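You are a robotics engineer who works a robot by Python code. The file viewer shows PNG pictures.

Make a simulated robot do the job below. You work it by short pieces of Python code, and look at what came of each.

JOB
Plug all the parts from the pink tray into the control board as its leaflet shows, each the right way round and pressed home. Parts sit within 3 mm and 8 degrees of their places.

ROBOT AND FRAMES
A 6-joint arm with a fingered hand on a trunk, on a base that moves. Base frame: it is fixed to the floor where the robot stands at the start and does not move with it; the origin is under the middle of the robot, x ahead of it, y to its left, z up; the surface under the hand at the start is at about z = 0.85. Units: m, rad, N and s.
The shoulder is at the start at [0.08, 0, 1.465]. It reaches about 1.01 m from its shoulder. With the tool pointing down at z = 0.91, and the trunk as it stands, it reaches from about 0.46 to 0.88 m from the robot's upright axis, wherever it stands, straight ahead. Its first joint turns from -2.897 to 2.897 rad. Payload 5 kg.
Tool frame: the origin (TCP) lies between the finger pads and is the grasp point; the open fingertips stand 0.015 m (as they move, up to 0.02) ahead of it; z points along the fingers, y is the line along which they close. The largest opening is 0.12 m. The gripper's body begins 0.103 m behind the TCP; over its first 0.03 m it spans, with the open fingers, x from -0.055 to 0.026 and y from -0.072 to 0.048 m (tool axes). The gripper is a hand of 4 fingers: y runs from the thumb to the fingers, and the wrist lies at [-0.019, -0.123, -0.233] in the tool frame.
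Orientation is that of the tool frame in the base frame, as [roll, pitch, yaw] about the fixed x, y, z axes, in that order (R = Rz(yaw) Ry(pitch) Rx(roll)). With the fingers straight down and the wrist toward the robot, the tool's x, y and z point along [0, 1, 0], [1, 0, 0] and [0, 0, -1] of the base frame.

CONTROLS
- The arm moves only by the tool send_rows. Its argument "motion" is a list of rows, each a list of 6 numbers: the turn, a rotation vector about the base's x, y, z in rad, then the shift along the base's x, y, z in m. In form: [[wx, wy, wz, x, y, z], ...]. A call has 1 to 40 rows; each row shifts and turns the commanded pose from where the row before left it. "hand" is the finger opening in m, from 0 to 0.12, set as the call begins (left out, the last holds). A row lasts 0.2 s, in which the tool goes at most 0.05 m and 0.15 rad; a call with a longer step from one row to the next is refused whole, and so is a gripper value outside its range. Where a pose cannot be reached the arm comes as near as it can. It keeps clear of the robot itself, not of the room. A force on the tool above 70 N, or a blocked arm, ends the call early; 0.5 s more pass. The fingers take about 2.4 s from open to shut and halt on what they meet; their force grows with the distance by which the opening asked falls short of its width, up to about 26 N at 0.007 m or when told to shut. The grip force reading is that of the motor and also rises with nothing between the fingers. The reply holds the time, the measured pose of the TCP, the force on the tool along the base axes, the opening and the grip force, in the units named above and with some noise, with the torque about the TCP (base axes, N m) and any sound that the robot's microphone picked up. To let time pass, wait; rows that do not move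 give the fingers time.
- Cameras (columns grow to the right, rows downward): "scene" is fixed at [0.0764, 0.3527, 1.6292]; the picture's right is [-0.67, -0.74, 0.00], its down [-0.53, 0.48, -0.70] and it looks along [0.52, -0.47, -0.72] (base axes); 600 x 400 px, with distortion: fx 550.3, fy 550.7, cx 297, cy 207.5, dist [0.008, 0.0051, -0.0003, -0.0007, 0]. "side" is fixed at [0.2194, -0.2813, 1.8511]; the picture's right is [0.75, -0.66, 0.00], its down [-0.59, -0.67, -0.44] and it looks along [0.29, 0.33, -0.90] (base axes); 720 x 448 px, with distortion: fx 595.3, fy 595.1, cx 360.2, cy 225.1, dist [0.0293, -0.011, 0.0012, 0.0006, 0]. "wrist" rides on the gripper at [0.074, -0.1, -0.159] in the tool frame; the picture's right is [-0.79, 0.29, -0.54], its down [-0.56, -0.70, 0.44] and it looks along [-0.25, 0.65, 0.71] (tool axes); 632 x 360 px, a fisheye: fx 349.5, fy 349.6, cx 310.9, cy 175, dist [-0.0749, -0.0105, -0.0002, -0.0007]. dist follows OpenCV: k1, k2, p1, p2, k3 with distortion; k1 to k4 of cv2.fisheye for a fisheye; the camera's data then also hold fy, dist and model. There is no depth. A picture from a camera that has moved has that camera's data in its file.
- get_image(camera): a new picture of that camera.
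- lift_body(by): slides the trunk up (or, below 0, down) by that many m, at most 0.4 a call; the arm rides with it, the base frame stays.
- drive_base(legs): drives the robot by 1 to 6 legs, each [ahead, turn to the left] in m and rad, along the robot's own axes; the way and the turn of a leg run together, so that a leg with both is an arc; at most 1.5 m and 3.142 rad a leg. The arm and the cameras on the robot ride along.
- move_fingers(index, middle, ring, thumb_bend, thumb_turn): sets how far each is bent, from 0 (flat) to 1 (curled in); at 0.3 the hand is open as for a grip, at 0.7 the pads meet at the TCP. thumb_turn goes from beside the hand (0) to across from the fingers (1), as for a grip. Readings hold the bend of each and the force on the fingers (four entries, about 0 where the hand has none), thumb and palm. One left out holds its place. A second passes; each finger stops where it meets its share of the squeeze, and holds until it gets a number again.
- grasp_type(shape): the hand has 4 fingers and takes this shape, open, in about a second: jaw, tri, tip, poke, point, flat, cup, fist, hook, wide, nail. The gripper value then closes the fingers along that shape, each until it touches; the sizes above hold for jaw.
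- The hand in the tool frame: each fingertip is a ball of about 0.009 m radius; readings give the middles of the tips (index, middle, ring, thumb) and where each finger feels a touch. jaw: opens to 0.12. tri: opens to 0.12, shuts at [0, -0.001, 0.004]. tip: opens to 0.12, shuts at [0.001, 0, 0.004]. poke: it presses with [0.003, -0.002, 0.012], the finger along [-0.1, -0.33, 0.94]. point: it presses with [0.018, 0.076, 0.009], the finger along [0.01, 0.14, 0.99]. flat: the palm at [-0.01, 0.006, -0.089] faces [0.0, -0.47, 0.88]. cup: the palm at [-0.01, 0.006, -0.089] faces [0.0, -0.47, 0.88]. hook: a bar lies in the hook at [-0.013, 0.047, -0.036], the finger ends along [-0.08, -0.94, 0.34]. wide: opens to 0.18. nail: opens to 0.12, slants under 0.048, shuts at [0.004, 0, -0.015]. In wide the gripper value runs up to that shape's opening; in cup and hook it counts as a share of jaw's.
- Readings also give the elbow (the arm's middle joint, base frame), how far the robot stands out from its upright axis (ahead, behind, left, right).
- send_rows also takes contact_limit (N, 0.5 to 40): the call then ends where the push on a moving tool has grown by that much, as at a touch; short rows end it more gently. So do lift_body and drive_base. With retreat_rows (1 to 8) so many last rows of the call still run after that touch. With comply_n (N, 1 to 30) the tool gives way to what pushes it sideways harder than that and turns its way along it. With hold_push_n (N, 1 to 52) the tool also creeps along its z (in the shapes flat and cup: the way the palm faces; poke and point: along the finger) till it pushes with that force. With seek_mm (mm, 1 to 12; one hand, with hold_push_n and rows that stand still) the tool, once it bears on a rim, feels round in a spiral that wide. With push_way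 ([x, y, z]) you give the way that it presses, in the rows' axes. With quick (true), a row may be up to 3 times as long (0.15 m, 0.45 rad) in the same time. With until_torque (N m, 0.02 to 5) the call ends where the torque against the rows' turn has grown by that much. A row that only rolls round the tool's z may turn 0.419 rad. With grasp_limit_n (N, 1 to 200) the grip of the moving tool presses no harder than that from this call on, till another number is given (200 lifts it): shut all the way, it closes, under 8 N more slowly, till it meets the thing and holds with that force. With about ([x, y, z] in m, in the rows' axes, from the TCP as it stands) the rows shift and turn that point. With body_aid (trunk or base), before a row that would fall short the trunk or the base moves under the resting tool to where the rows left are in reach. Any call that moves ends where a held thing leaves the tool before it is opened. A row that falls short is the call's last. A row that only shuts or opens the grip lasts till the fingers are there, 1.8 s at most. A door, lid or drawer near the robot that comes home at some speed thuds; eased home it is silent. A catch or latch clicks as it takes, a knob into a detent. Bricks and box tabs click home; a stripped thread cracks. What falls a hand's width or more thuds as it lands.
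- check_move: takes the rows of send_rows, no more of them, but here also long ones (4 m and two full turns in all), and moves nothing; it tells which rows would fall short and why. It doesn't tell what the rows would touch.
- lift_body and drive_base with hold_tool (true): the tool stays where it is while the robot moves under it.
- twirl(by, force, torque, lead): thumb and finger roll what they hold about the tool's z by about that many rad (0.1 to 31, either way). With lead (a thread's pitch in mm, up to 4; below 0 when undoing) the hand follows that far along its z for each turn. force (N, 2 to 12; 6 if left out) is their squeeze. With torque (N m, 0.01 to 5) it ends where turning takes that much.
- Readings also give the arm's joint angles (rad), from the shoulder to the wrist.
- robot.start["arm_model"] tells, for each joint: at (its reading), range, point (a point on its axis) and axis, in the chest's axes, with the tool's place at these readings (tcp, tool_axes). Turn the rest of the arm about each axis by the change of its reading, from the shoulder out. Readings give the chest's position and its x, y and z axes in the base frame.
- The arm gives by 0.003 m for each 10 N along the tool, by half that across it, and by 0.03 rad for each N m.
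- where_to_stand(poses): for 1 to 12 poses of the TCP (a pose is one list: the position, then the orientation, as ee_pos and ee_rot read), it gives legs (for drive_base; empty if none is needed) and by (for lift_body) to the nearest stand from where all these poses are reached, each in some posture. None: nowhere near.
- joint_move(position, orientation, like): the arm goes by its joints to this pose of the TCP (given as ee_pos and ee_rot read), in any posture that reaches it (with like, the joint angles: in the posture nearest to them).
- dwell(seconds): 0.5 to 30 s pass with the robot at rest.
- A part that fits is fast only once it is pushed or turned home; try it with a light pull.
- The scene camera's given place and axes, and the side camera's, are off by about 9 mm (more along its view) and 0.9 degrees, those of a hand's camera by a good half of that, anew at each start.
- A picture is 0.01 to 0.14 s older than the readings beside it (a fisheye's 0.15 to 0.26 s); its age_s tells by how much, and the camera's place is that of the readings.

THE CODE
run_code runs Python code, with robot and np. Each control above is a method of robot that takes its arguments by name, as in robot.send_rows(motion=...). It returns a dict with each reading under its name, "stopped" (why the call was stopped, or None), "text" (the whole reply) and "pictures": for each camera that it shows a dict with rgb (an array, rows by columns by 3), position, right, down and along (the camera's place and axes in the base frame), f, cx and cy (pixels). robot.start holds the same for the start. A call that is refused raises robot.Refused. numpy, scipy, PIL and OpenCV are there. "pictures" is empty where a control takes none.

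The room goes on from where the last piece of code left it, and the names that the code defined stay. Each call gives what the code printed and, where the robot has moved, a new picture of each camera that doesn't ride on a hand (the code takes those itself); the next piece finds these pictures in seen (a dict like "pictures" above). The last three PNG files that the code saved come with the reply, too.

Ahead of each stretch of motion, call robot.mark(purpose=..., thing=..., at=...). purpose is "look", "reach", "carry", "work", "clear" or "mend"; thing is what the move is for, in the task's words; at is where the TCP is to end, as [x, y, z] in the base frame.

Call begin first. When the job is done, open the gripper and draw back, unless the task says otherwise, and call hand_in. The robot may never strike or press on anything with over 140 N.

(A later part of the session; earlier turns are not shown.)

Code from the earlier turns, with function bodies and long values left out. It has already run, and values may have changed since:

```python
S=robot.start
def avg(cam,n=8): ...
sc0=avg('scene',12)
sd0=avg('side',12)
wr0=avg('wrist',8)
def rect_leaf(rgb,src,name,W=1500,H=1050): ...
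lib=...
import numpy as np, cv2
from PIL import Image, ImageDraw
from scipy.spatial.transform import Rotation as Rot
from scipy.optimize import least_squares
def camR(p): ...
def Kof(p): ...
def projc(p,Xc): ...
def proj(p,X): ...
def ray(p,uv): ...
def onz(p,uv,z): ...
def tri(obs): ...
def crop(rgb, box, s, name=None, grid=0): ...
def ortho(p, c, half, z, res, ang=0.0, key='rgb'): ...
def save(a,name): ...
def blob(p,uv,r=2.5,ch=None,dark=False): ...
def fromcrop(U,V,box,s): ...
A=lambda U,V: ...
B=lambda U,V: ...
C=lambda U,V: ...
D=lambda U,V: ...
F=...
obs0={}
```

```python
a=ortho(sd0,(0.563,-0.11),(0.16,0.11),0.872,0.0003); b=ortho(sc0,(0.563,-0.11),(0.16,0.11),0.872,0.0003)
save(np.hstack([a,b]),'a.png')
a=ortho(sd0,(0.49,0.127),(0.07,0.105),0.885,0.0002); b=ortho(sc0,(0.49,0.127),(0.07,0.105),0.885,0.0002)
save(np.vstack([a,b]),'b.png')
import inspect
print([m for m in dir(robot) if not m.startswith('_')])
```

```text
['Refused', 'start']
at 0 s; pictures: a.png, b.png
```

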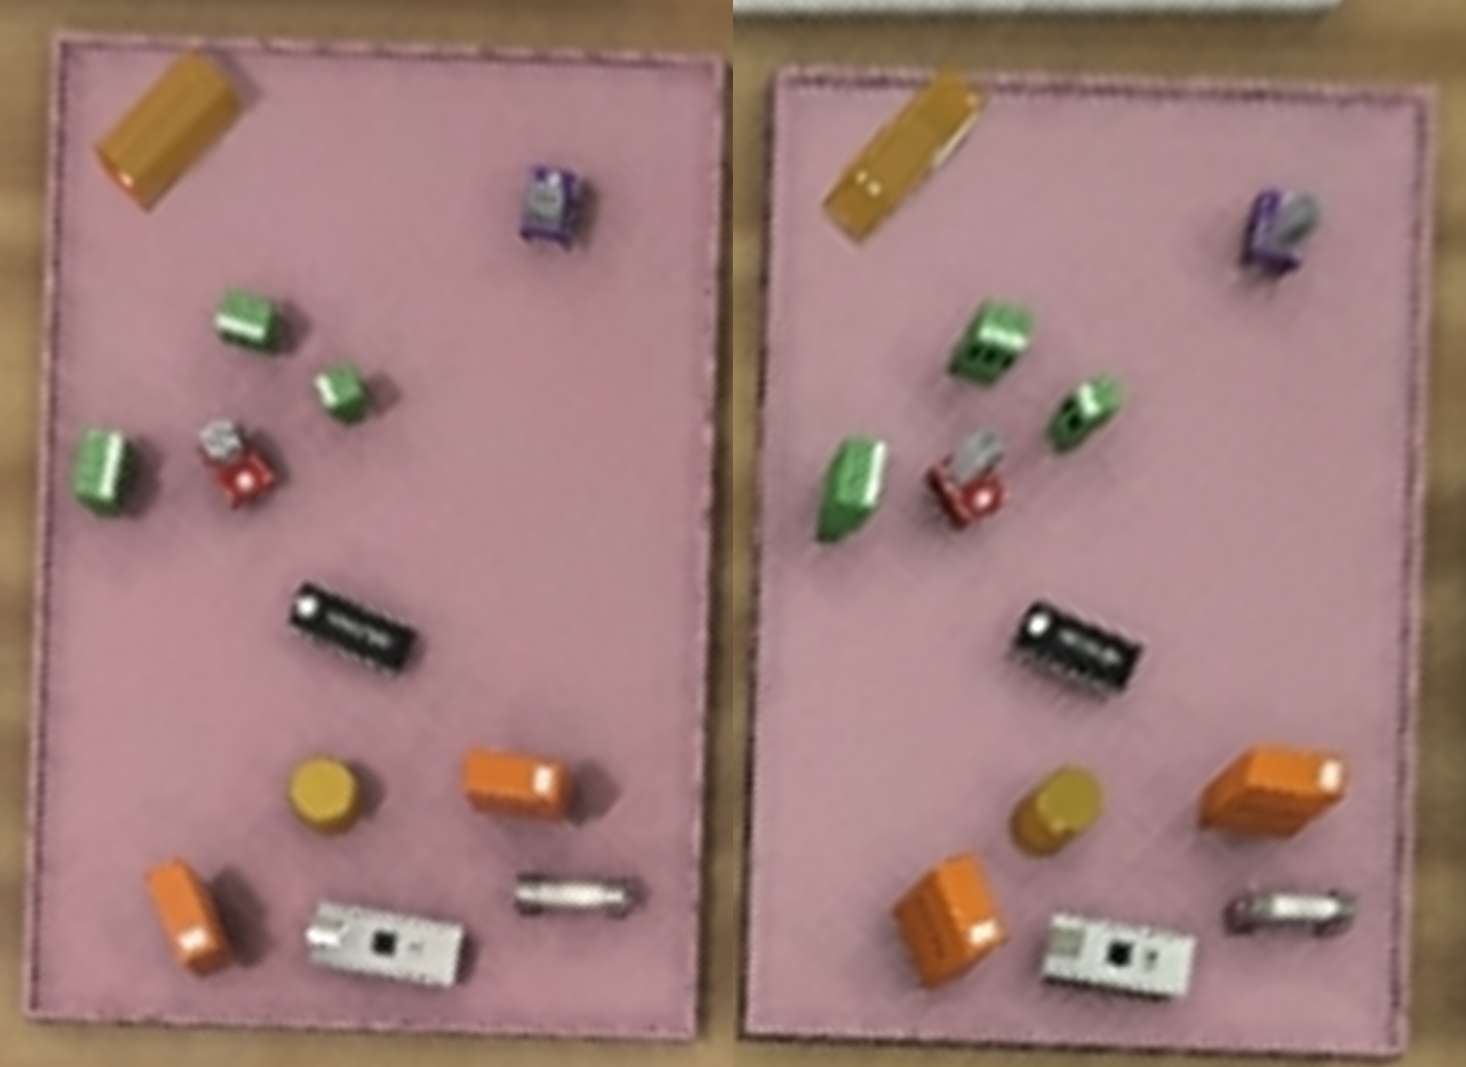

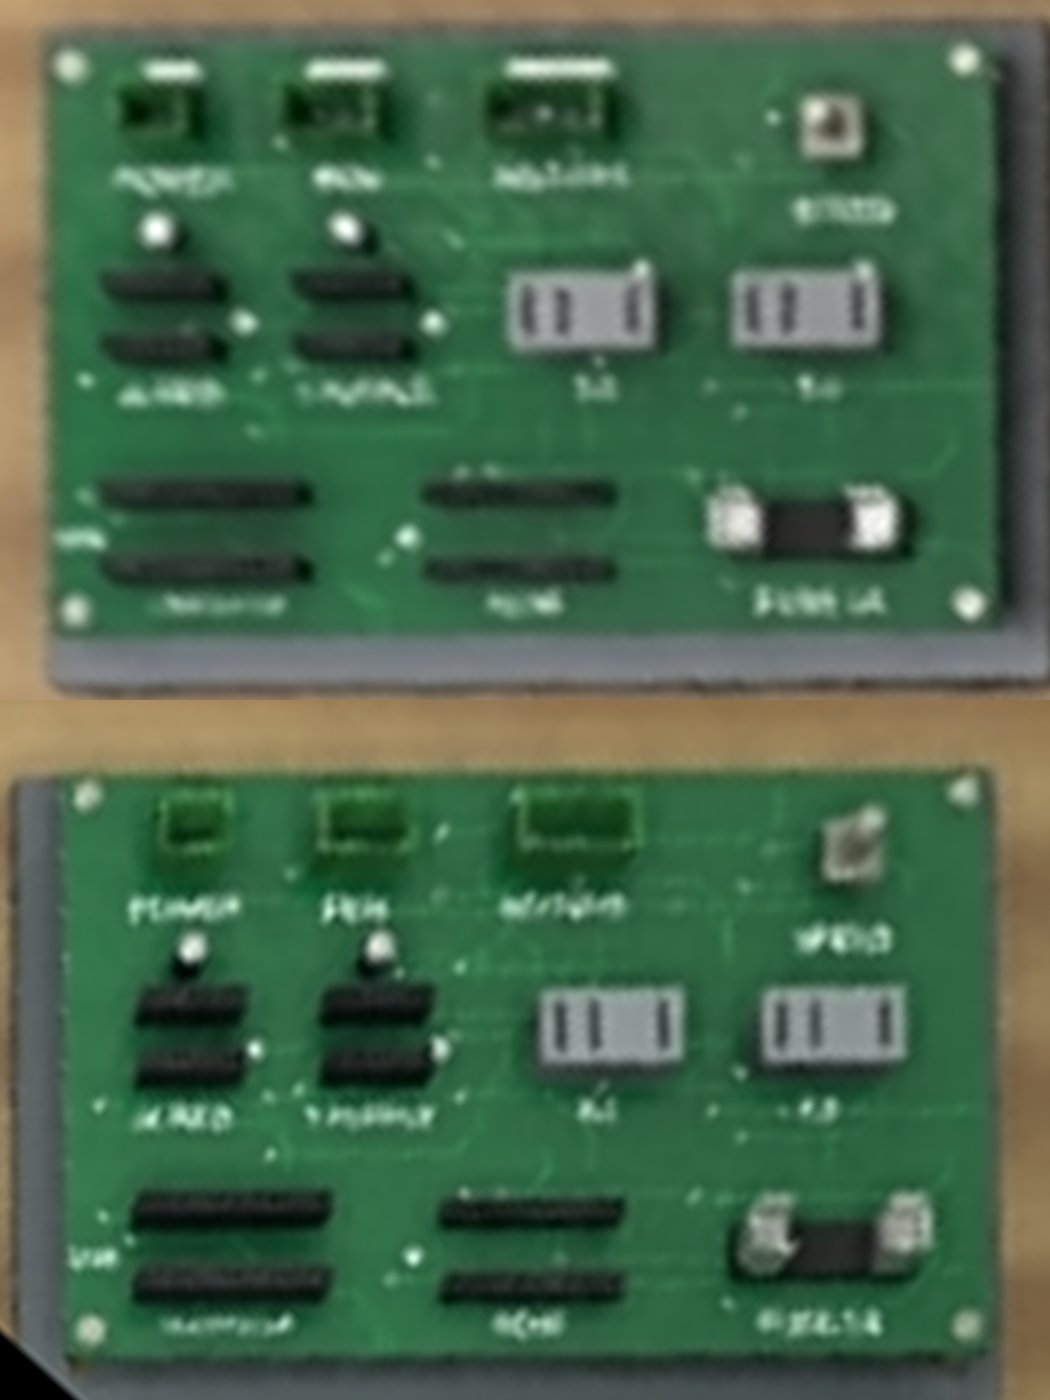

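```python
lib2=r'''
R0=np.array([[0,1,0],[1,0,0],[0,0,-1.]])
def Rz(a): return Rot.from_rotvec([0,0,a]).as_matrix()
def Ryaw(deg): return Rz(np.radians(deg))@R0
def eul(R): return Rot.from_matrix(R).as_euler('xyz')
def Rof(e): return Rot.from_euler('xyz',e).as_matrix()
AM=robot.start['arm_model']
def fk(q,full=False):
    R=np.eye(3); t=np.zeros(3); pts=[]
    for i in range(7):
        a=np.array(AM['axis'][i]); p=np.array(AM['point'][i]); pts.append(R@p+t)
        if np.linalg.norm(a)<.5: continue
        Ri=Rot.from_rotvec(a/np.linalg.norm(a)*(q[i]-AM['at'][i])).as_matrix()
        t=R@(p-Ri@p)+t; R=R@Ri
    out=(R@np.array(AM['tcp'])+t, R@np.array(AM['tool_axes']).T)
    return out+(np.array(pts),) if full else out
IDX=[0,1,3,4,5,6]; LO=np.array(AM['range'])[IDX,0]; HI=np.array(AM['range'])[IDX,1]
def ik(p,R,q0,chest=(0.001,-0.0013,1.4648)):
    def f(x):
        q=np.zeros(7); q[IDX]=x; a,b=fk(q); return np.r_[a+chest-p,0.3*Rot.from_matrix(b@R.T).as_rotvec()]
    s=least_squares(f,np.clip(np.array(q0)[IDX],LO+1e-4,HI-1e-4),bounds=(LO,HI)); q=np.zeros(7); q[IDX]=s.x
    return q,np.linalg.norm(s.fun)
'''
open('lib2.py','w').write(lib2); exec(lib2)
q0=np.array(S['joint angles'])
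for ch in [(0,0,1.465),(0,0,1.56),(-0.08,0,1.465)]:
  print('chest',ch)
  for P in [(0.44,-0.115,0.88),(0.445,0.19,0.90),(0.535,0.16,0.9),(0.63,-0.07,0.88)]:
    q,e=ik(np.array(P),Ryaw(0),q0,ch); s=f'{P} q0 {np.round(q,2)} e {e:.3f}  ok yaw:'
    for sg in (1,-1):
        qq=q.copy(); ok=[]
        for y in range(0,200,15):
            qq,e=ik(np.array(P),Ryaw(sg*y),qq,ch)
            if e<1e-3: ok.append(sg*y)
        s+=str(ok)
    print(s)
```

```text
chest (0, 0, 1.465)
(0.44, -0.115, 0.88) q0 [ 0.52 -0.26  0.    2.09  0.32 -1.27 -0.52] e 0.000  ok yaw:[0, 15, 30, 45, 60, 75][0, -15, -30, -45, -60, -75, -90, -105]
(0.445, 0.19, 0.9) q0 [-0.61 -0.19  0.    2.09 -0.36 -1.37  0.59] e 0.000  ok yaw:[0, 15, 30, 45, 60, 75, 90, 105, 120][0, -15, -30, -45, -60]
(0.535, 0.16, 0.9) q0 [-0.4  -0.03  0.    1.94 -0.24 -1.31  0.39] e 0.000  ok yaw:[0, 15, 30, 45, 60, 75, 90, 105, 120][0, -15, -30, -45, -60, -75]
(0.63, -0.07, 0.88) q0 [ 0.21  0.15  0.    1.67  0.13 -1.18 -0.22] e 0.000  ok yaw:[0, 15, 30, 45, 60, 75, 90, 105, 120][0, -15, -30, -45, -60, -75, -90, -105, -120, -135, -150, -165]
chest (0, 0, 1.56)
(0.44, -0.115, 0.88) q0 [ 0.52 -0.26  0.    1.81  0.36 -1.01 -0.62] e 0.000  ok yaw:[0, 15, 30, 45, 60, 75, 90, 105][0, -15, -30, -45, -60, -75, -90, -105, -120, -135]
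(0.445, 0.19, 0.9) q0 [-0.61 -0.21  0.    1.83 -0.4  -1.1   0.7 ] e 0.000  ok yaw:[0, 15, 30, 45, 60, 75, 90, 105, 120, 135, 150][0, -15, -30, -45, -60, -75, -90]
(0.535, 0.16, 0.9) q0 [-0.4  -0.05  0.    1.68 -0.27 -1.04  0.47] e 0.000  ok yaw:[0, 15, 30, 45, 60, 75, 90, 105, 120, 135, 150, 165, 180][0, -15, -30, -45, -60, -75, -90, -105, -120, -135]
(0.63, -0.07, 0.88) q0 [ 0.21  0.15  0.    1.39  0.16 -0.91 -0.26] e 0.000  ok yaw:[0, 15, 30, 45, 60, 75, 90][0, -15, -30, -45, -60, -75, -90, -105, -120]
chest (-0.08, 0, 1.465)
(0.44, -0.115, 0.88) q0 [ 0.4  -0.08  0.    1.93  0.25 -1.25 -0.41] e 0.000  ok yaw:[0, 15, 30, 45, 60, 75, 90][0, -15, -30, -45, -60, -75, -90, -105]
(0.445, 0.19, 0.9) q0 [-0.49 -0.02  0.    1.93 -0.29 -1.33  0.47] e 0.000  ok yaw:[0, 15, 30, 45, 60, 75, 90, 105, 120][0, -15, -30, -45, -60, -75]
(0.535, 0.16, 0.9) q0 [-0.33  0.15  0.    1.72 -0.2  -1.26  0.33] e 0.000  ok yaw:[0, 15, 30, 45, 60, 75, 90, 105, 120, 135, 150, 165][0, -15, -30, -45, -60, -75, -90, -105, -135, -150]
(0.63, -0.07, 0.88) q0 [ 0.17  0.34  0.    1.39  0.12 -1.1  -0.19] e 0.000  ok yaw:[0, 15, 30, 45, 60, 75][0, -15, -30, -45, -60, -75, -90, -105]
at 0 s; pictures: none, as the robot has not moved
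```

```python
def delta(p0,R0_,p1,R1): return list(Rot.from_matrix(R1@R0_.T).as_rotvec())+list(np.array(p1)-np.array(p0))
p_s=np.array(S['ee_pos']); R_s=Rof(S['ee_rot'])
def chk(seq,p=p_s,R=R_s):
    rows=[]
    for P,y in seq:
        R1=Ryaw(y) if np.isscalar(y) else y
        rows.append([float(v) for v in delta(p,R,P,R1)]); p,R=np.array(P),R1
    return robot.check_move(motion=rows)['text']
print(chk([((0.44,-0.115,1.0),-8),((0.44,-0.115,0.865),-8),((0.44,-0.115,0.94),-8),((0.445,0.19,0.94),0),((0.445,0.19,0.885),0)]))
print(chk([((0.44,-0.06,1.0),-66),((0.44,-0.06,0.875),-66),((0.46,-0.06,0.95),-66),((0.58,-0.03,0.95),-93),((0.58,-0.03,0.87),-93)]))
print(chk([((0.6,-0.1,1.0),60),((0.6,-0.1,0.95),120),((0.6,-0.1,0.87),120),((0.63,-0.07,0.95),82),((0.63,-0.07,0.87),82),((0.63,-0.07,0.95),82),((0.535,0.16,0.95),0),((0.535,0.16,0.95),-83),((0.535,0.16,0.9),-83)]))
print(chk([((0.6,-0.1,1.0),60),((0.63,-0.07,0.95),120),((0.63,-0.07,0.95),165),((0.63,-0.07,0.87),165)]))
print(chk([((0.6,-0.1,1.0),0),((0.535,0.16,0.95),90),((0.535,0.16,0.95),180),((0.535,0.16,0.9),180)]))
```

```text
would fall short: row 4, 5 (row 4: the arm would meet the robot's body; short by 0.25 m and 0.122 rad; another posture of the arm reaches the last pose; with body_aid the robot looks for a place from which the rows are in reach)
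fingertips at the last pose, as now bent (base frame): [[0.514, 0.198, 0.881], [0.515, 0.176, 0.88], [0.515, 0.154, 0.885], [0.377, 0.19, 0.883]]
would fall short: row 4 (row 4: joint 5 at its end (1 is at the shoulder); short by 0.009 m and 0.035 rad; another posture of the arm reaches the last pose; with body_aid the robot looks for a place from which the rows are in reach)
fingertips at the last pose, as now bent (base frame): [[0.585, -0.098, 0.866], [0.563, -0.098, 0.865], [0.541, -0.097, 0.87], [0.584, 0.039, 0.868]]
would fall short: row 2, 3, 8, 9 (row 2: joint 5 at its end (1 is at the shoulder); short by 0.03 m and 0.646 rad; the last pose is in reach with the trunk moved by 0.05 m; with body_aid the robot looks for a place from which the rows are in reach)
fingertips at the last pose, as now bent (base frame): [[0.552, 0.094, 0.896], [0.53, 0.09, 0.895], [0.508, 0.087, 0.9], [0.527, 0.229, 0.898]]
would fall short: row 2, 3, 4 (row 2: joint 5 at its end (1 is at the shoulder); short by 0.033 m and 0.559 rad; the last pose is in reach with the trunk moved by -0.05 m; with body_aid the robot looks for a place from which the rows are in reach)
fingertips at the last pose, as now bent (base frame): [[0.563, -0.06, 0.866], [0.568, -0.038, 0.865], [0.573, -0.017, 0.87], [0.697, -0.088, 0.868]]
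would fall short: row 3, 4 (row 3: joint 5 at its end (1 is at the shoulder); short by 0.002 m and 1.187 rad; no clear posture reaches the last pose from here; it does with the base 0.6 m ahead and 0.0 to the left; with body_aid the robot looks for a place from which the rows are in reach)
fingertips at the last pose, as now bent (base frame): [[0.468, 0.152, 0.896], [0.467, 0.174, 0.895], [0.467, 0.196, 0.9], [0.605, 0.16, 0.898]]
at 0 s; pictures: scene, side
```

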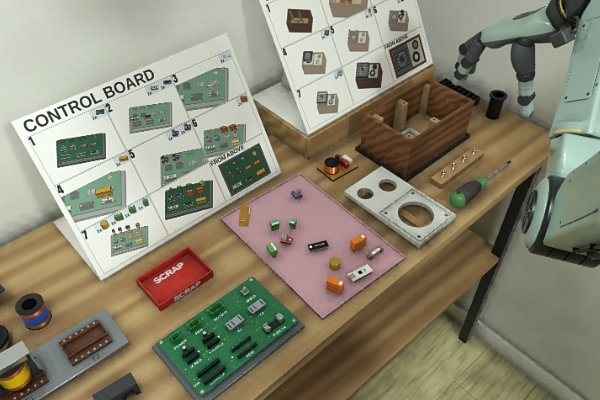

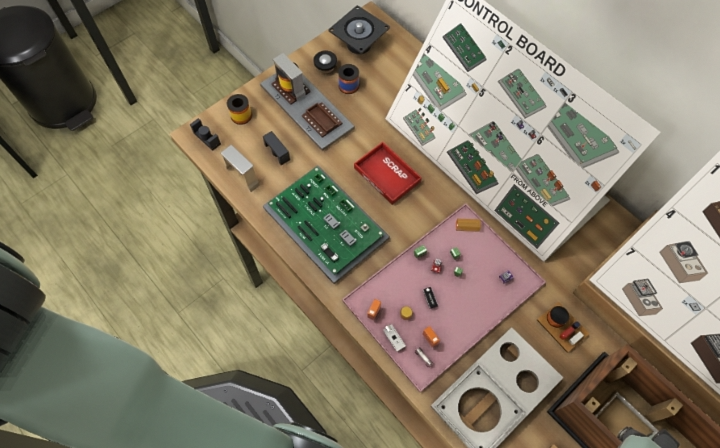

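```python
jobs={'mcu':((0.44,-0.115),-8,(0.447,0.192),0),'rom':((0.532,-0.105),-24,(0.448,0.128),0),'fuse':((0.455,-0.17),0,(0.448,0.068),0),
'cover':((0.685,-0.05),46,(0.448,0.068),0),'red':((0.583,-0.07),-60,(0.492,0.196),0),'pur':((0.66,-0.165),85,(0.492,0.158),0),
'relA':((0.485,-0.155),-3,(0.494,0.11),0),'relB':((0.447,-0.057),-66,(0.494,0.068),0),'t4':((0.582,-0.03),-93,(0.535,0.118),0),
't3a':((0.627,-0.073),-105,(0.535,0.16),90),'t3b':((0.627,-0.073),75,(0.535,0.16),-90),'t2a':((0.605,-0.1),120,(0.535,0.197),0),'t2b':((0.605,-0.1),30,(0.535,0.197),-90)}
def chkjob(j,dx,dz,dy=0):
    (a,ya,b,yb)=j; o=np.array([dx,dy,-dz])
    seq=[((0.56,-0.15,0.96),0),(o+[*a,0.93],ya),(o+[*a,0.862],ya),(o+[*a,0.93],ya),(o+[(a[0]+b[0])/2,(a[1]+b[1])/2,0.94],(ya+yb)/2),(o+[*b,0.94],yb),(o+[*b,0.885],yb)]
    return chk(seq).split('\n')[0][:95]
for dx,dz in [(0,0.09),(0.04,0.05),(0.06,0.0),(0.04,0.0)]:
    print('==',dx,dz)
    for k,j in jobs.items(): print(k,chkjob(j,dx,dz))
```

```text
== 0 0.09
mcu would fall short: row 3, 4, 5, 6, 7 (row 3: the arm would meet the robot's body; short by 0.06 
rom every row is in reach
fuse would fall short: row 5, 6, 7 (row 5: the arm would meet the robot's body; short by 0.023 m and
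cover would fall short: row 6, 7 (row 6: the arm would meet the robot's body; short by 0.016 m and 0.
red every row is in reach
pur would fall short: row 2, 3, 4 (row 2: the arm is stretched; short by 0.007 m and 0.052 rad; ano
relA every row is in reach
relB every row is in reach
t4 every row is in reach
t3a every row is in reach
t3b every row is in reach
t2a would fall short: row 3, 4 (row 3: the arm is stretched; short by 0.057 m and 0.0 rad; another 
t2b every row is in reach
== 0.04 0.05
mcu every row is in reach
rom every row is in reach
fuse every row is in reach
cover every row is in reach
red every row is in reach
pur would fall short: row 2, 3, 4 (row 2: the arm is stretched; short by 0.013 m and 0.122 rad; ano
relA every row is in reach
relB every row is in reach
t4 every row is in reach
t3a every row is in reach
t3b every row is in reach
t2a would fall short: row 2, 3, 4 (row 2: the arm is stretched; short by 0.005 m and 0.07 rad; anot
t2b every row is in reach
== 0.06 0.0
mcu every row is in reach
rom every row is in reach
fuse every row is in reach
cover every row is in reach
red every row is in reach
pur would fall short: row 2, 3, 4 (row 2: the arm is stretched; short by 0.011 m and 0.087 rad; ano
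relA every row is in reach
relB every row is in reach
t4 every row is in reach
t3a every row is in reach
t3b would fall short: row 6 (row 6: joint 5 at its end (1 is at the shoulder); short by 0.013 m and
t2a would fall short: row 3, 4 (row 3: the arm is stretched; short by 0.068 m and 0.035 rad; anothe
t2b would fall short: row 6 (row 6: joint 5 at its end (1 is at the shoulder); short by 0.022 m and
== 0.04 0.0
mcu every row is in reach
rom every row is in reach
fuse every row is in reach
cover every row is in reach
red every row is in reach
pur would fall short: row 3, 4 (row 3: the arm is stretched; short by 0.066 m and 0.0 rad; another 
relA every row is in reach
relB every row is in reach
t4 every row is in reach
t3a every row is in reach
t3b would fall short: row 6, 7 (row 6: joint 5 at its end (1 is at the shoulder); short by 0.017 m 
t2a would fall short: row 3 (row 3: the arm is stretched; short by 0.034 m and 0.0 rad; another pos
t2b would fall short: row 6, 7 (row 6: joint 5 at its end (1 is at the shoulder); short by 0.032 m
at 0 s; pictures: scene, side
```

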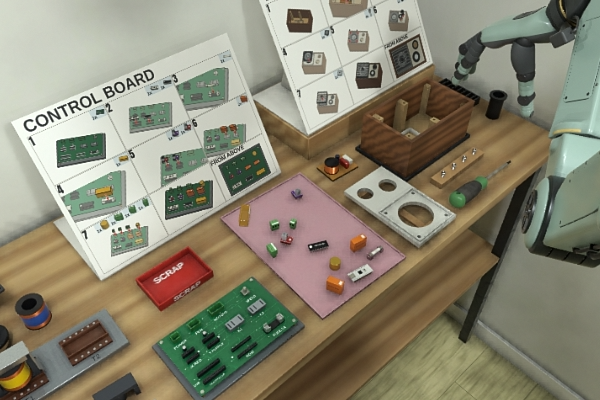

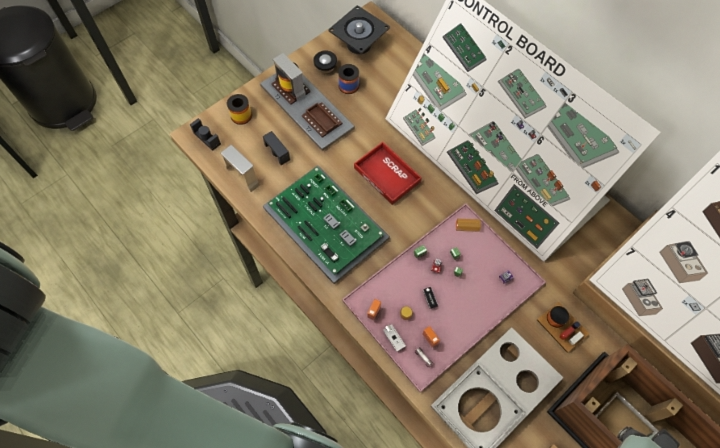

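```python
lib3=r'''
from scipy.spatial.transform import Slerp
LOG=globals().get('LOG',[]); VIEWS=globals().get('VIEWS',[])
def note(r,show=True):
    global cur
    cur=r; LOG.append({k:v for k,v in r.items() if k!='pictures'})
    if show: print('t',r['clock'],'stop',r['stopped'],'pos',r['ee_pos'],'rot',r['ee_rot'],'F',r['contact_force'],'M',r['moment'],'open',r['opening'],'grip',r['grip_force'],'ff',r['finger forces'])
    return r
def pose(r=None):
    r=r or cur; return np.array(r['ee_pos']),Rof(r['ee_rot'])
def plan(way,start=None,v=0.04,w=0.12,blend=0.02,ease=True):
    p0,Ra=start if start is not None else pose()
    P=[np.array(p0,float)]; Rs=[Ra]
    for p,y in way: P.append(np.array(p,float)); Rs.append(Rs[-1] if y is None else (Ryaw(y) if np.isscalar(y) else y))
    P=np.array(P); RR=Rot.from_matrix(np.array(Rs))
    L=[max(np.linalg.norm(P[i+1]-P[i])/v,(RR[i+1]*RR[i].inv()).magnitude()/w,1e-3) for i in range(len(P)-1)]
    T=np.r_[0,np.cumsum(L)]; sl=Slerp(T,RR)
    n=max(1,int(np.ceil(T[-1]+(1.2 if ease and T[-1]>1 else 0))))
    sp=np.ones(n)
    if ease and n>=3: sp[0]=0.45; sp[-1]=0.35
    s=np.r_[0,np.cumsum(sp)]; s=np.clip(s/s[-1]*T[-1],0,T[-1])
    pp=np.stack([np.interp(s,T,P[:,k]) for k in range(3)],1); rr=sl(s)
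    return [[float(x) for x in np.r_[(rr[i+1]*rr[i].inv()).as_rotvec(),pp[i+1]-pp[i]]] for i in range(n)]
def go(way,v=0.04,w=0.12,start=None,tail=0,check=True,**kw):
    rows=plan(way,start,v,w)+[[0.]*6]*tail
    if check:
        t=robot.check_move(motion=rows)['text']
        if not t.startswith('every row'): print('NOT MOVED',t); raise RuntimeError('reach')
    r=note(robot.send_rows(motion=rows,**kw))
    if r['stopped']: print(r['text'])
    return r
def snap(name,n=6,fixed=True):
    V={'name':name,'r':{k:v for k,v in cur.items() if k!='pictures'},'wrist':avg('wrist',n)}
    if fixed: V['scene']=avg('scene',3); V['side']=avg('side',3)
    VIEWS.append(V); return V
'''
open('lib3.py','w').write(lib3); exec(lib3)
note(S); VIEWS.append({'name':'start','r':{k:v for k,v in S.items() if k!='pictures'},'wrist':wr0,'scene':sc0,'side':sd0})
robot.mark(purpose='reach',thing='controller module in the pink tray',at=[0.44,-0.115,0.87])
r=note(robot.drive_base(legs=[[-0.045,0]])); print(r['text'])
r=note(robot.grasp_type(shape='tip')); print(r['text'])
V=snap('back')
crop(V['wrist']['rgb'],(0,0,632,360),2,'a.png');
```

```text
t 0.0 stop None pos [0.4526, -0.4388, 1.0872] rot [3.141, 0.001, 1.572] F [0.5, -0.4, -0.3] M [0.04, 0.01, 0.03] open 0.1197 grip 0.1 ff [0.0, 0.0, 0.0, 0.0, 0.0, 0.0]
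t 1.5 stop None pos [0.4072, -0.4381, 1.0864] rot [3.141, 0.001, 1.572] F [-0.1, 0.3, -0.4] M [-0.01, 0.04, 0.0] open 0.1198 grip 0.1 ff [0.0, 0.1, 0.0, 0.0, 0.1, 0.0]
clock: 1.5
ee_pos: [0.4072, -0.4381, 1.0864]
ee_rot: [3.141, 0.001, 1.572]
contact_force: [-0.1, 0.3, -0.4]
moment: [-0.01, 0.04, 0.0]
opening: 0.1198
grip_force: 0.1
shape: jaw
bend: [0.3, 0.3, 0.3, 0.3, 0.97]
finger forces: [0.0, 0.1, 0.0, 0.0, 0.1, 0.0]
fingertips: [[0.0084, 0.0676, 0.004], [-0.0145, 0.0692, 0.0047], [-0.0365, 0.0689, 0.0002], [0.0004, -0.0701, 0.0022]]
joint angles: [1.07, 0.522, 0.0, 1.747, 0.585, -1.868, -0.778]
elbow: [0.1464, -0.2056, 1.1324]
trunk travel left (down, up): [-0.744, 0.096]
robot x, y, heading: [-0.0458, -0.001, -0.002]
stands out: [0.547, 0.296, 0.338, 0.513]
chest position: [-0.0443, -0.0002, 1.4642]
chest axes: [[1.0, 0.0, -0.0014], [0.0, 1.0, 0.0001], [0.0014, -0.0001, 1.0]]
t 2.4 stop None pos [0.4073, -0.4386, 1.0881] rot [3.141, 0.001, 1.572] F [-1.0, 0.6, 0.4] M [-0.03, -0.01, 0.01] open 0.1126 grip 0.0 ff [0.0, 0.0, 0.0, 0.0, 0.1, 0.0]
clock: 2.4
ee_pos: [0.4073, -0.4386, 1.0881]
ee_rot: [3.141, 0.001, 1.572]
contact_force: [-1.0, 0.6, 0.4]
moment: [-0.03, -0.01, 0.01]
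opening: 0.1126
grip_force: 0.0
shape: tip
bend: [0.31, 0.92, 0.93, 0.3, 0.97]
finger forces: [0.0, 0.0, 0.0, 0.0, 0.1, 0.0]
fingertips: [[0.0006, 0.0683, 0.0026], [-0.011, -0.0038, -0.0539], [-0.0319, -0.0077, -0.0616], [-0.0005, -0.0705, 0.0019]]
joint angles: [1.07, 0.522, 0.0, 1.747, 0.585, -1.868, -0.778]
elbow: [0.1464, -0.2056, 1.1324]
trunk travel left (down, up): [-0.744, 0.096]
robot x, y, heading: [-0.0457, -0.001, -0.002]
stands out: [0.532, 0.296, 0.338, 0.513]
chest position: [-0.0466, -0.0008, 1.4645]
chest axes: [[1.0, 0.0001, 0.0004], [-0.0001, 1.0, 0.0001], [-0.0004, -0.0001, 1.0]]
at 6 s; pictures: scene, side, a.png
```

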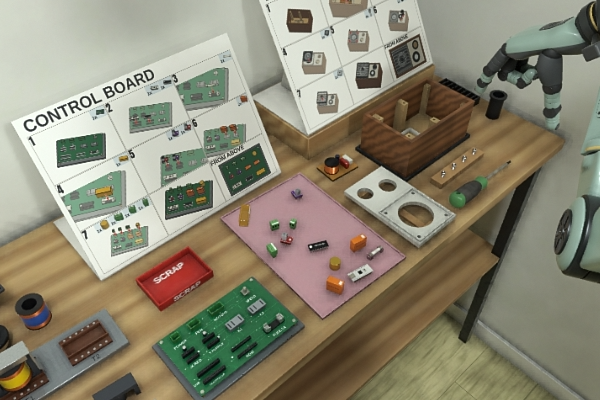

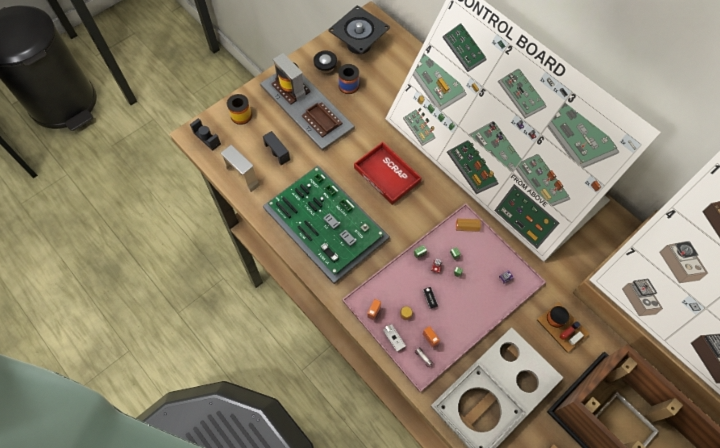

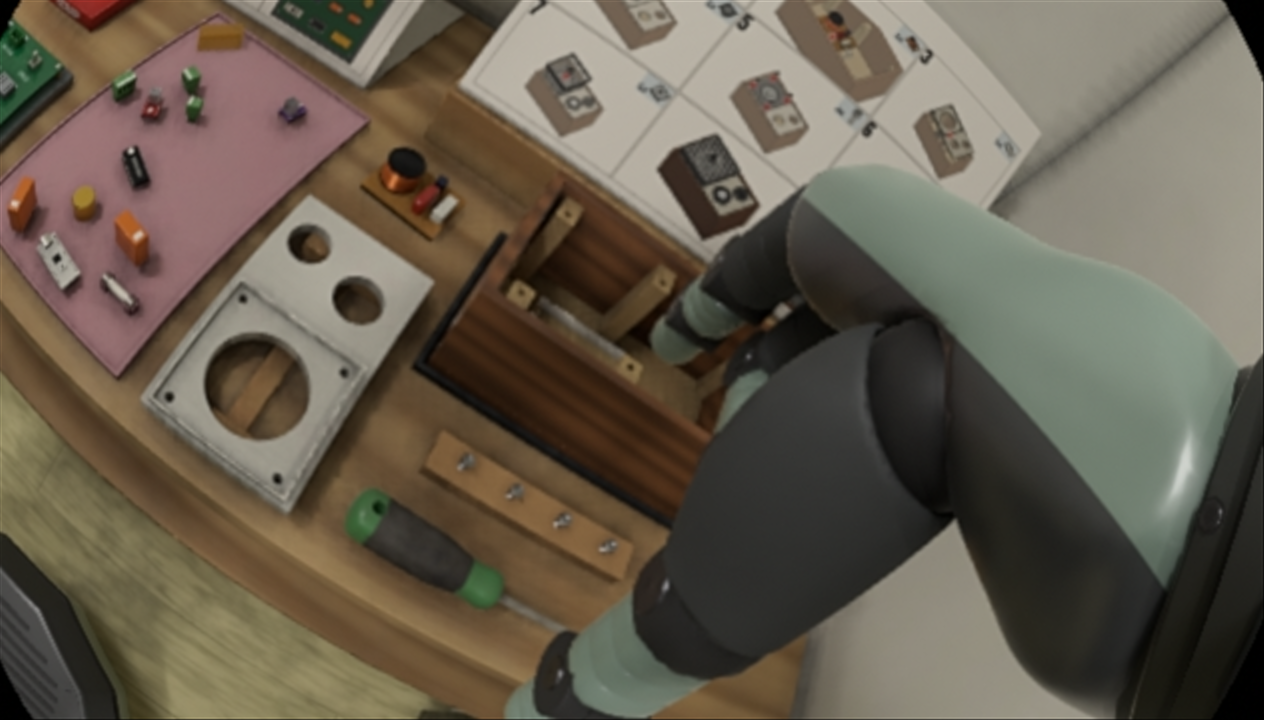

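```python
r=go([((0.44,-0.17,1.02),-4)],hand=0.04); print(r['fingertips'],r['joint angles'])
V=snap('in1')
crop(V['wrist']['rgb'],(0,0,632,360),2.4,'a.png');
```

```text
t 10.1 stop None pos [0.4401, -0.1715, 1.0194] rot [-3.136, 0.0, 1.498] F [0.0, 0.1, -1.2] M [-0.01, -0.01, 0.01] open 0.0402 grip 0.1 ff [0.0, 0.0, 0.0, 0.1, 0.1, 0.1]
[[-0.0003, 0.0277, 0.0049], [-0.0114, -0.0043, -0.055], [-0.0328, -0.008, -0.065], [0.0002, -0.0299, 0.0046]] [0.571, 0.04, 0.0, 2.248, 0.291, -1.7, -0.37]
at 10 s; pictures: scene, side, a.png
```

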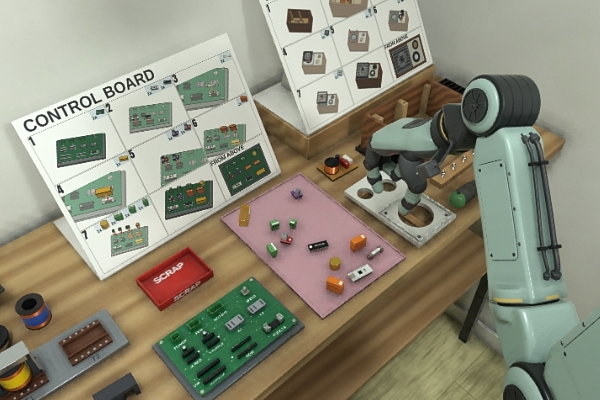

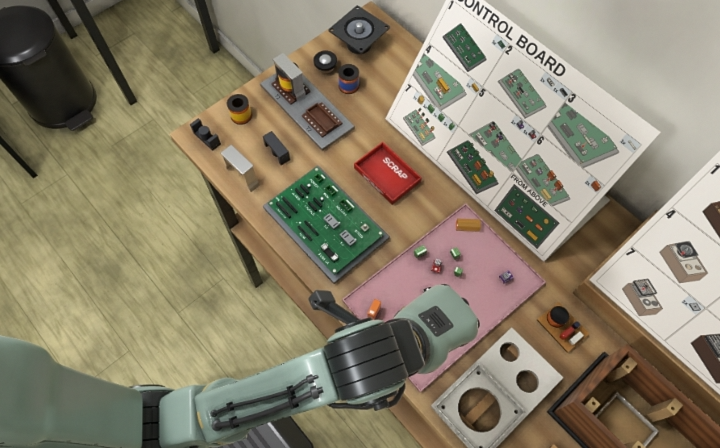

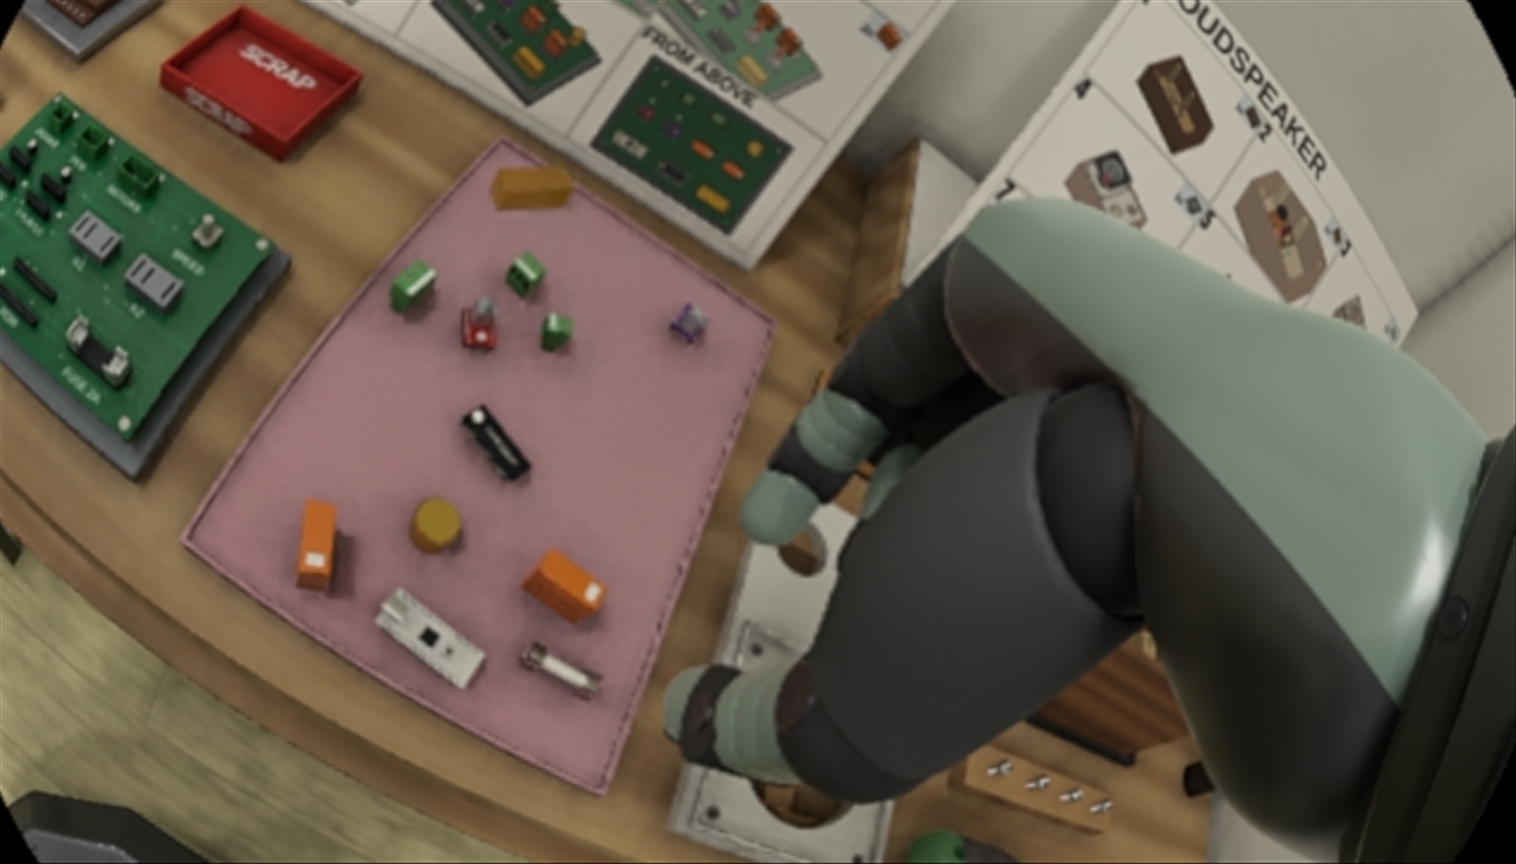

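```python
for i in range(4):
    p=robot.get_image(camera='wrist')['pictures']['wrist']; print(p['position'],p['along'],p['age_s'])
r=go([((0.438,-0.115,0.915),-8)],hand=0.034); print(r['fingertips'],r['joint angles'])
V=snap('in2')
for i in range(4):
    p=robot.get_image(camera='wrist')['pictures']['wrist']; print(p['position'],p['along'],p['age_s'])
crop(V['wrist']['rgb'],(0,0,632,360),2.4,'a.png');
```

```text
[ 0.3465 -0.0901  1.1791] [ 0.6295 -0.2982 -0.7176] 0.212
[ 0.3465 -0.0901  1.1791] [ 0.6295 -0.2982 -0.7176] 0.212
[ 0.3465 -0.0901  1.1791] [ 0.6295 -0.2982 -0.7176] 0.212
[ 0.3465 -0.0901  1.1791] [ 0.6295 -0.2982 -0.7176] 0.212
t 11.5 stop None pos [0.438, -0.1139, 0.9157] rot [3.137, 0.002, 1.44] F [0.6, 0.1, 0.9] M [0.01, 0.01, -0.01] open 0.0332 grip 0.2 ff [0.0, 0.0, 0.1, 0.0, 0.0, 0.0]
[[0.0016, 0.027, 0.0048], [-0.0115, -0.0037, -0.0556], [-0.0328, -0.008, -0.065], [-0.0003, -0.0281, 0.0041]] [0.394, -0.164, 0.0, 2.117, 0.162, -1.323, -0.253]
[ 0.3455 -0.0261  1.0736] [ 0.6167 -0.3374 -0.7112] 0.209
[ 0.3455 -0.0261  1.0736] [ 0.6167 -0.3374 -0.7112] 0.209
[ 0.3455 -0.0261  1.0736] [ 0.6167 -0.3374 -0.7112] 0.209
[ 0.3455 -0.0261  1.0736] [ 0.6167 -0.3374 -0.7112] 0.209
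at 11 s; pictures: scene, side, a.png
```

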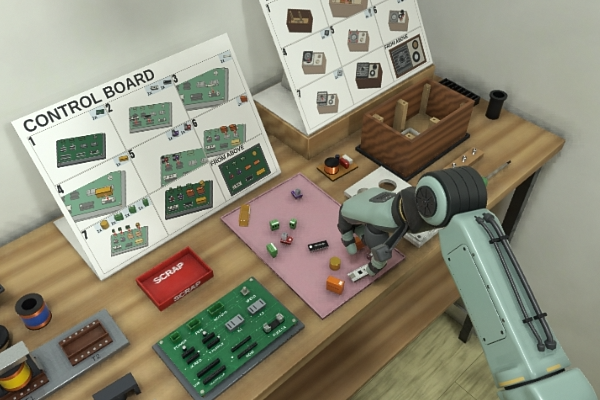

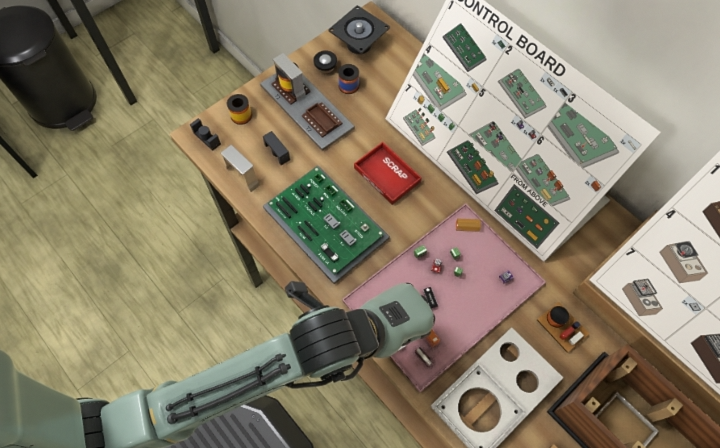

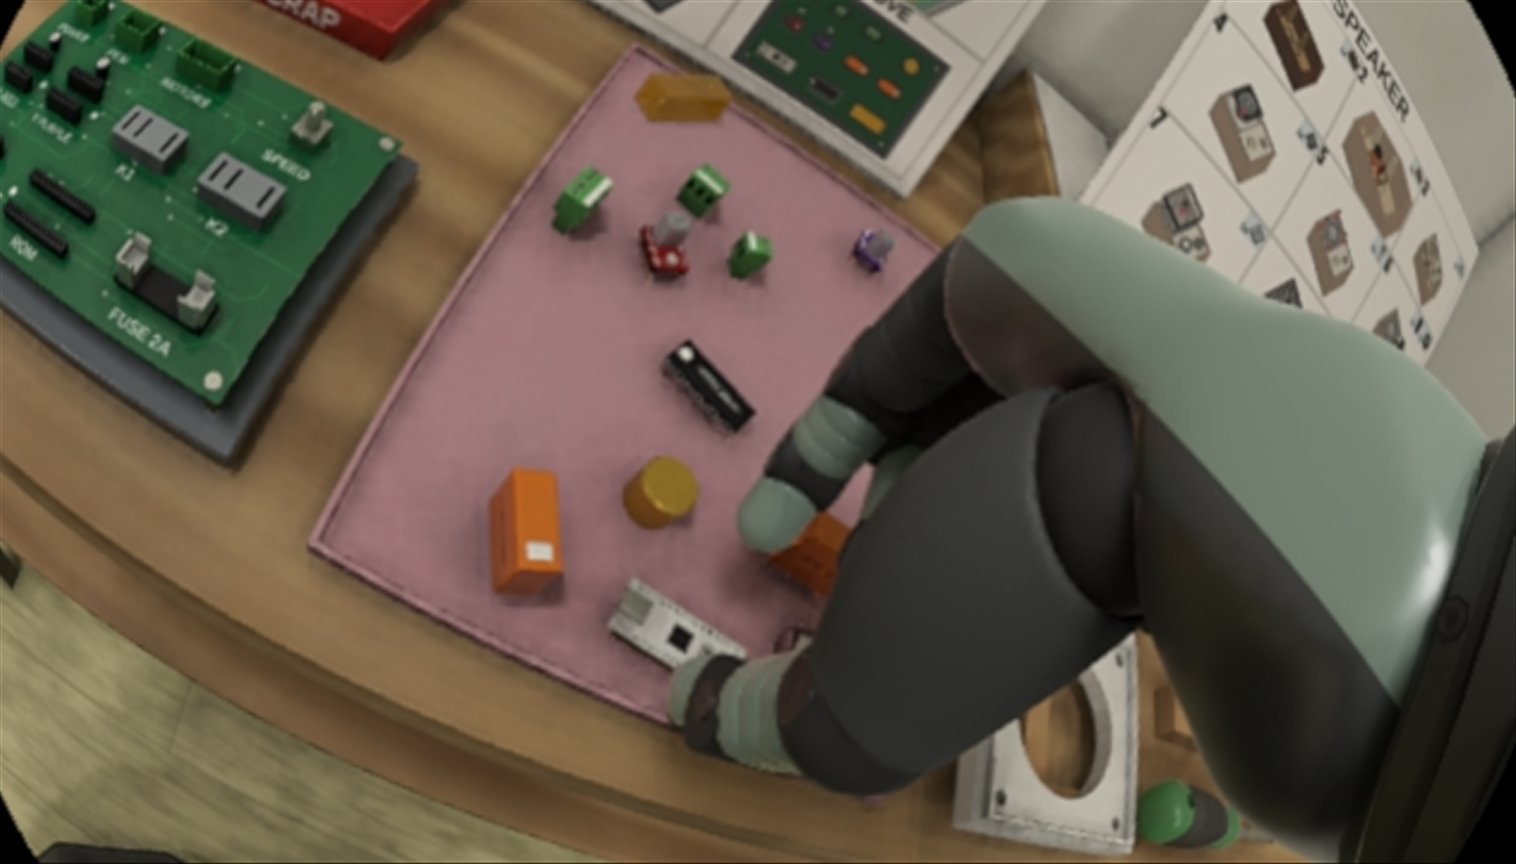

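```python
lib4=r'''
from scipy.sparse import lil_matrix
CAL=globals().get('CAL',{'scene':np.zeros(6),'side':np.zeros(6),'wrist':np.zeros(6)})
DV=globals().get('DV',{})
_p=VIEWS[0]['wrist']; _P,_R=pose(VIEWS[0]['r'])
TC0=np.array([0.074,-0.1,0.-0.159]); RC0=camR(_p)@_R   # tool->cam nominal
TC0=_R.T@(np.array(_p['position'])-_P)
def setcam(p,pos,R):
    q=dict(p); q['position']=pos; q['right'],q['down'],q['along']=R; return q
def rv(v): return cv2.Rodrigues(np.asarray(v,float))[0]
def toolpose(V,dv=None):
    p=V['wrist']; R=camR(p).T@RC0; P=np.array(p['position'])-R@TC0
    if dv is None: dv=DV.get(V['name'],np.zeros(6))
    return P+dv[3:],rv(dv[:3])@R
def wcam(V,c=None,dv=None):
    c=CAL['wrist'] if c is None else c; P,R=toolpose(V,dv)
    return setcam(V['wrist'],P+R@(TC0+c[3:]),RC0@rv(c[:3]).T@R.T)
def tcam(V,c=None):
    c=CAL['wrist'] if c is None else c
    return setcam(V['wrist'],TC0+c[3:],RC0@rv(c[:3]).T)
def fcam(p,name,c=None):
    c=CAL[name] if c is None else c
    return setcam(p,np.array(p['position'])+c[3:],camR(p)@rv(c[:3]).T)
def vw(name): return [V for V in VIEWS if V['name']==name][-1]
def cam(k):
    if k in('scene','side'): return fcam(VIEWS[0][k],k)
    if '.' in k: a,b=k.split('.'); return fcam(vw(a)[b],b)
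    return wcam(vw(k))
OBS=globals().get('OBS',{}); PT=globals().get('PT',{}); TOBS=globals().get('TOBS',[])
def BA(sp=0.0003,sr=0.001,extra=None,verbose=True):
    names=[k for k in OBS if len(OBS[k])>=2]; vs=sorted({v for k in names for v in OBS[k] if v not in('scene','side')})
    x0=np.r_[CAL['scene'],CAL['side'],CAL['wrist'],np.concatenate([DV.get(v,np.zeros(6)) for v in vs]),np.concatenate([PT[k] for k in names])]
    o=18+6*len(vs); per={}
    for i,k in enumerate(names):
        for v,(uv,s) in OBS[k].items(): per.setdefault(v,[]).append((i,uv[0],uv[1],s))
    per={v:np.array(a) for v,a in per.items()}
    pri=np.r_[[.009]*3,[.006]*3,[.009]*3,[.006]*3,[.005]*3,[.0035]*3,([sr]*3+[sp]*3)*len(vs)]
    def cams(x):
        cs={'scene':fcam(VIEWS[0]['scene'],'scene',x[:6]),'side':fcam(VIEWS[0]['side'],'side',x[6:12])}
        for j,v in enumerate(vs): cs[v]=wcam(vw(v),x[12:18],x[18+6*j:24+6*j])
        return cs
    def f(x):
        X=x[o:].reshape(-1,3); cs=cams(x); res=[]
        for v,a in per.items():
            e=((proj(cs[v],X[a[:,0].astype(int)])-a[:,1:3])/a[:,3:4]).ravel(); res.append(e/(1+(e/2.5)**2)**.25)
        res.append(x[:o]/pri)
        if extra: res.append(extra(x,cs,dict(zip(names,X)),vs))
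        return np.concatenate(res)
    x=x0.copy()
    for it in range(8):
        r0=f(x); J=np.zeros((len(r0),len(x)))
        for i in range(o): d=np.zeros(len(x)); d[i]=1e-6; J[:,i]=(f(x+d)-r0)/1e-6
        # points: three joint perturbations for picture rows, single ones for extra rows
        rowpt=np.concatenate([np.repeat(a[:,0].astype(int),2) for a in per.values()]); nr=len(rowpt)
        for c in range(3):
            d=np.zeros(len(x)); d[o+c::3]=1e-6; J[np.arange(nr),o+3*rowpt+c]=((f(x+d)-r0)/1e-6)[:nr]
        if extra:
            cs=cams(x); e0=extra(x,cs,dict(zip(names,x[o:].reshape(-1,3))),vs)
            for k in getattr(extra,'pts',[]):
                for c in range(3):
                    i=o+3*names.index(k)+c; y=x.copy(); y[i]+=1e-6; J[nr+o:,i]=(extra(y,cs,dict(zip(names,y[o:].reshape(-1,3))),vs)-e0)/1e-6
        H=J.T@J+np.eye(len(x))*1e-1; st=-np.linalg.solve(H,J.T@r0); x=x+st
        if np.abs(st).max()<1e-5: break
    sd=np.sqrt(np.diag(np.linalg.inv(H)))
    CAL['scene'],CAL['side'],CAL['wrist']=x[:6],x[6:12],x[12:18]
    for j,v in enumerate(vs): DV[v]=x[18+6*j:24+6*j]
    for i,k in enumerate(names): PT[k]=x[o+3*i:o+3*i+3]
    if verbose:
        for i,k in enumerate(['scene','side','wrist']): print(k,np.round(CAL[k]*1000,1),'sd',np.round(sd[6*i:6*i+6]*1000,1))
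        cs=cams(x)
        for v,a in per.items():
            e=proj(cs[v],x[o:].reshape(-1,3)[a[:,0].astype(int)])-a[:,1:3]; print(' ',v,len(a),'rms %.2f'%np.sqrt((e**2).mean()),np.round(DV[v]*1000,2) if v in DV else '')
        if extra: print('extra',np.round(extra(x,cs,PT,vs),1))
    return sd
'''
open('lib4.py','w').write(lib4); exec(lib4)
print(TC0,RC0)
for V in VIEWS:
    P,R=toolpose(V); print(V['name'],P,eul(R),V['r']['ee_pos'],V['r']['ee_rot'])
for k in ['sFL','sFR','sNR','sNL','capX','capY','dotROM','romdot','reddot','rel1','rel2']:
    OBS[k]={'scene':(obs0[k][0],.2),'side':(obs0[k][1],.2)}; PT[k]=tri([(sc0,obs0[k][0]),(sd0,obs0[k][1])])[0]
OBS['mcu']={'scene':(blob(sc0,obs0['mcu'][0],2.5,dark=True),.25),'side':(blob(sd0,obs0['mcu'][1],2.5,dark=True),.25)}; PT['mcu']=np.array([0.4387,-0.1156,0.8725])
man={'in1':(2.4,{'sFR':(261,244),'sNR':(124,424),'capY':(66,171),'romdot':(478,417),'reddot':(482,337),'rel1':(315,560),'rel2':(593,593),'mcu':(429,637)}),
'in2':(2.4,{'sFR':(386,144),'sNR':(213,381),'capY':(104,63),'capX':(55,38),'romdot':(686,354),'reddot':(671,259),'rel1':(539,551),'mcu':(681,638),'dotROM':(12,191)}),
'back':(2,{'romdot':(130,155),'reddot':(151,112),'sFR':(51,60),'mcu':(58,258)})}
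for v,(s,d) in man.items():
    for k,uv in d.items():
        rr=(5.5 if v=='in2' else 4.5) if k in('rel1','rel2','mcu','romdot','sNR') else 3
        if v=='back': rr=2.2
        u=blob(vw(v)['wrist'],np.array(uv)/s,rr,dark=(k=='mcu')); OBS[k][v]=(u,.3 if v!='back' else .5)
        print(v,k,np.round(u-np.array(uv)/s,1),np.round(proj(cam(v),PT[k])-u,1))
BA();
for k in PT: print(k,PT[k])
```

```text
[ 0.0748 -0.0994 -0.1593] [[-0.7905  0.2861 -0.5416]
 [-0.5576 -0.7021  0.4429]
 [-0.2536  0.652   0.7145]]
start [ 0.4526 -0.4388  1.0872] [3.141 0.001 1.572] [0.4526, -0.4388, 1.0872] [3.141, 0.001, 1.572]
back [ 0.4054 -0.4386  1.0859] [ 3.1414 -0.0017  1.5745] [0.4073, -0.4386, 1.0881] [3.141, 0.001, 1.572]
in1 [ 0.4397 -0.1716  1.0193] [-3.137  -0.0001  1.5008] [0.4401, -0.1715, 1.0194] [-3.136, 0.0, 1.498]
in2 [ 0.4351 -0.1135  0.9149] [3.1376 0.0029 1.4423] [0.438, -0.1139, 0.9157] [3.137, 0.002, 1.44]
in1 sFR [0.3 0. ] [-6.3 -6.1]
in1 sNR [ 0.  -0.4] [-8.  -4.1]
in1 capY [-0.2 -0.2] [-7.1 -6.4]
in1 romdot [-0.3 -0.8] [-4.5 -3.9]
in1 reddot [-0.3 -0.5] [-4.7 -4.8]
in1 rel1 [-0.1 -0.2] [-6.8 -2.4]
in1 rel2 [-0.3 -0.4] [-3.4 -2.3]
in1 mcu [ 0. -0.] [-5.1 -2.2]
in2 sFR [ 0.2 -0.4] [ -3.  -10.2]
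in2 sNR [-0.1 -0.3] [-7.8 -9.8]
in2 capY [-0.6 -0.5] [ -4.3 -12.5]
in2 capX [-0.1 -1. ] [ -3.6 -12. ]
in2 romdot [-0.4 -0.5] [-0.8 -5.3]
in2 reddot [ 0.3 -0.2] [-1.1 -6.2]
in2 rel1 [0. 0.] [-3.3 -5. ]
in2 mcu [-0.4 -0. ] [-1.1 -3.3]
in2 dotROM [ 0.3 -0.1] [ -6.6 -12.1]
back romdot [ 0.2 -2.6] [-4.2 -6.5]
back reddot [-0.6 -1.2] [-3.9 -6.4]
back sFR [ 3.4 -2.7] [-3.  -1.7]
back mcu [-0.7  0.1] [-5.2 -7.6]
scene [ 4.2 -1.1 -2.9 -1.7  2.8  3.9] sd [4.2 4.4 3.  3.8 4.4 4. ]
side [-3.5  4.3 -7.4  2.6  1.  -5.3] sd [4.4 4.7 2.9 4.3 4.5 4. ]
wrist [4.9 9.2 1.  0.3 0.2 0. ] sd [3.3 2.8 2.6 2.8 2.8 3. ]
  scene 12 rms 0.06 
  side 12 rms 0.06 
  in1 8 rms 0.29 [-0.15  0.34  2.3  -0.47 -0.07  0.13]
  in2 9 rms 0.88 [ 0.24  0.21 -1.83  0.33 -0.01 -0.21]
  back 4 rms 1.63 [ 0.34 -0.37 -0.51  0.14  0.07  0.08]
sFL [0.551  0.2161 0.8708]
sFR [0.5512 0.0364 0.8704]
sNR [0.4415 0.0364 0.8707]
sNL [0.4411 0.2158 0.8715]
capX [0.5159 0.1959 0.8773]
capY [0.5162 0.1579 0.8772]
dotROM [0.4561 0.1495 0.8706]
romdot [ 0.5428 -0.0955  0.8593]
reddot [ 0.5799 -0.078   0.8614]
rel1 [ 0.4375 -0.0657  0.8824]
rel2 [ 0.484  -0.1691  0.8817]
mcu [ 0.4406 -0.1188  0.8617]
at 11 s; pictures: none, as the robot has not moved
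```

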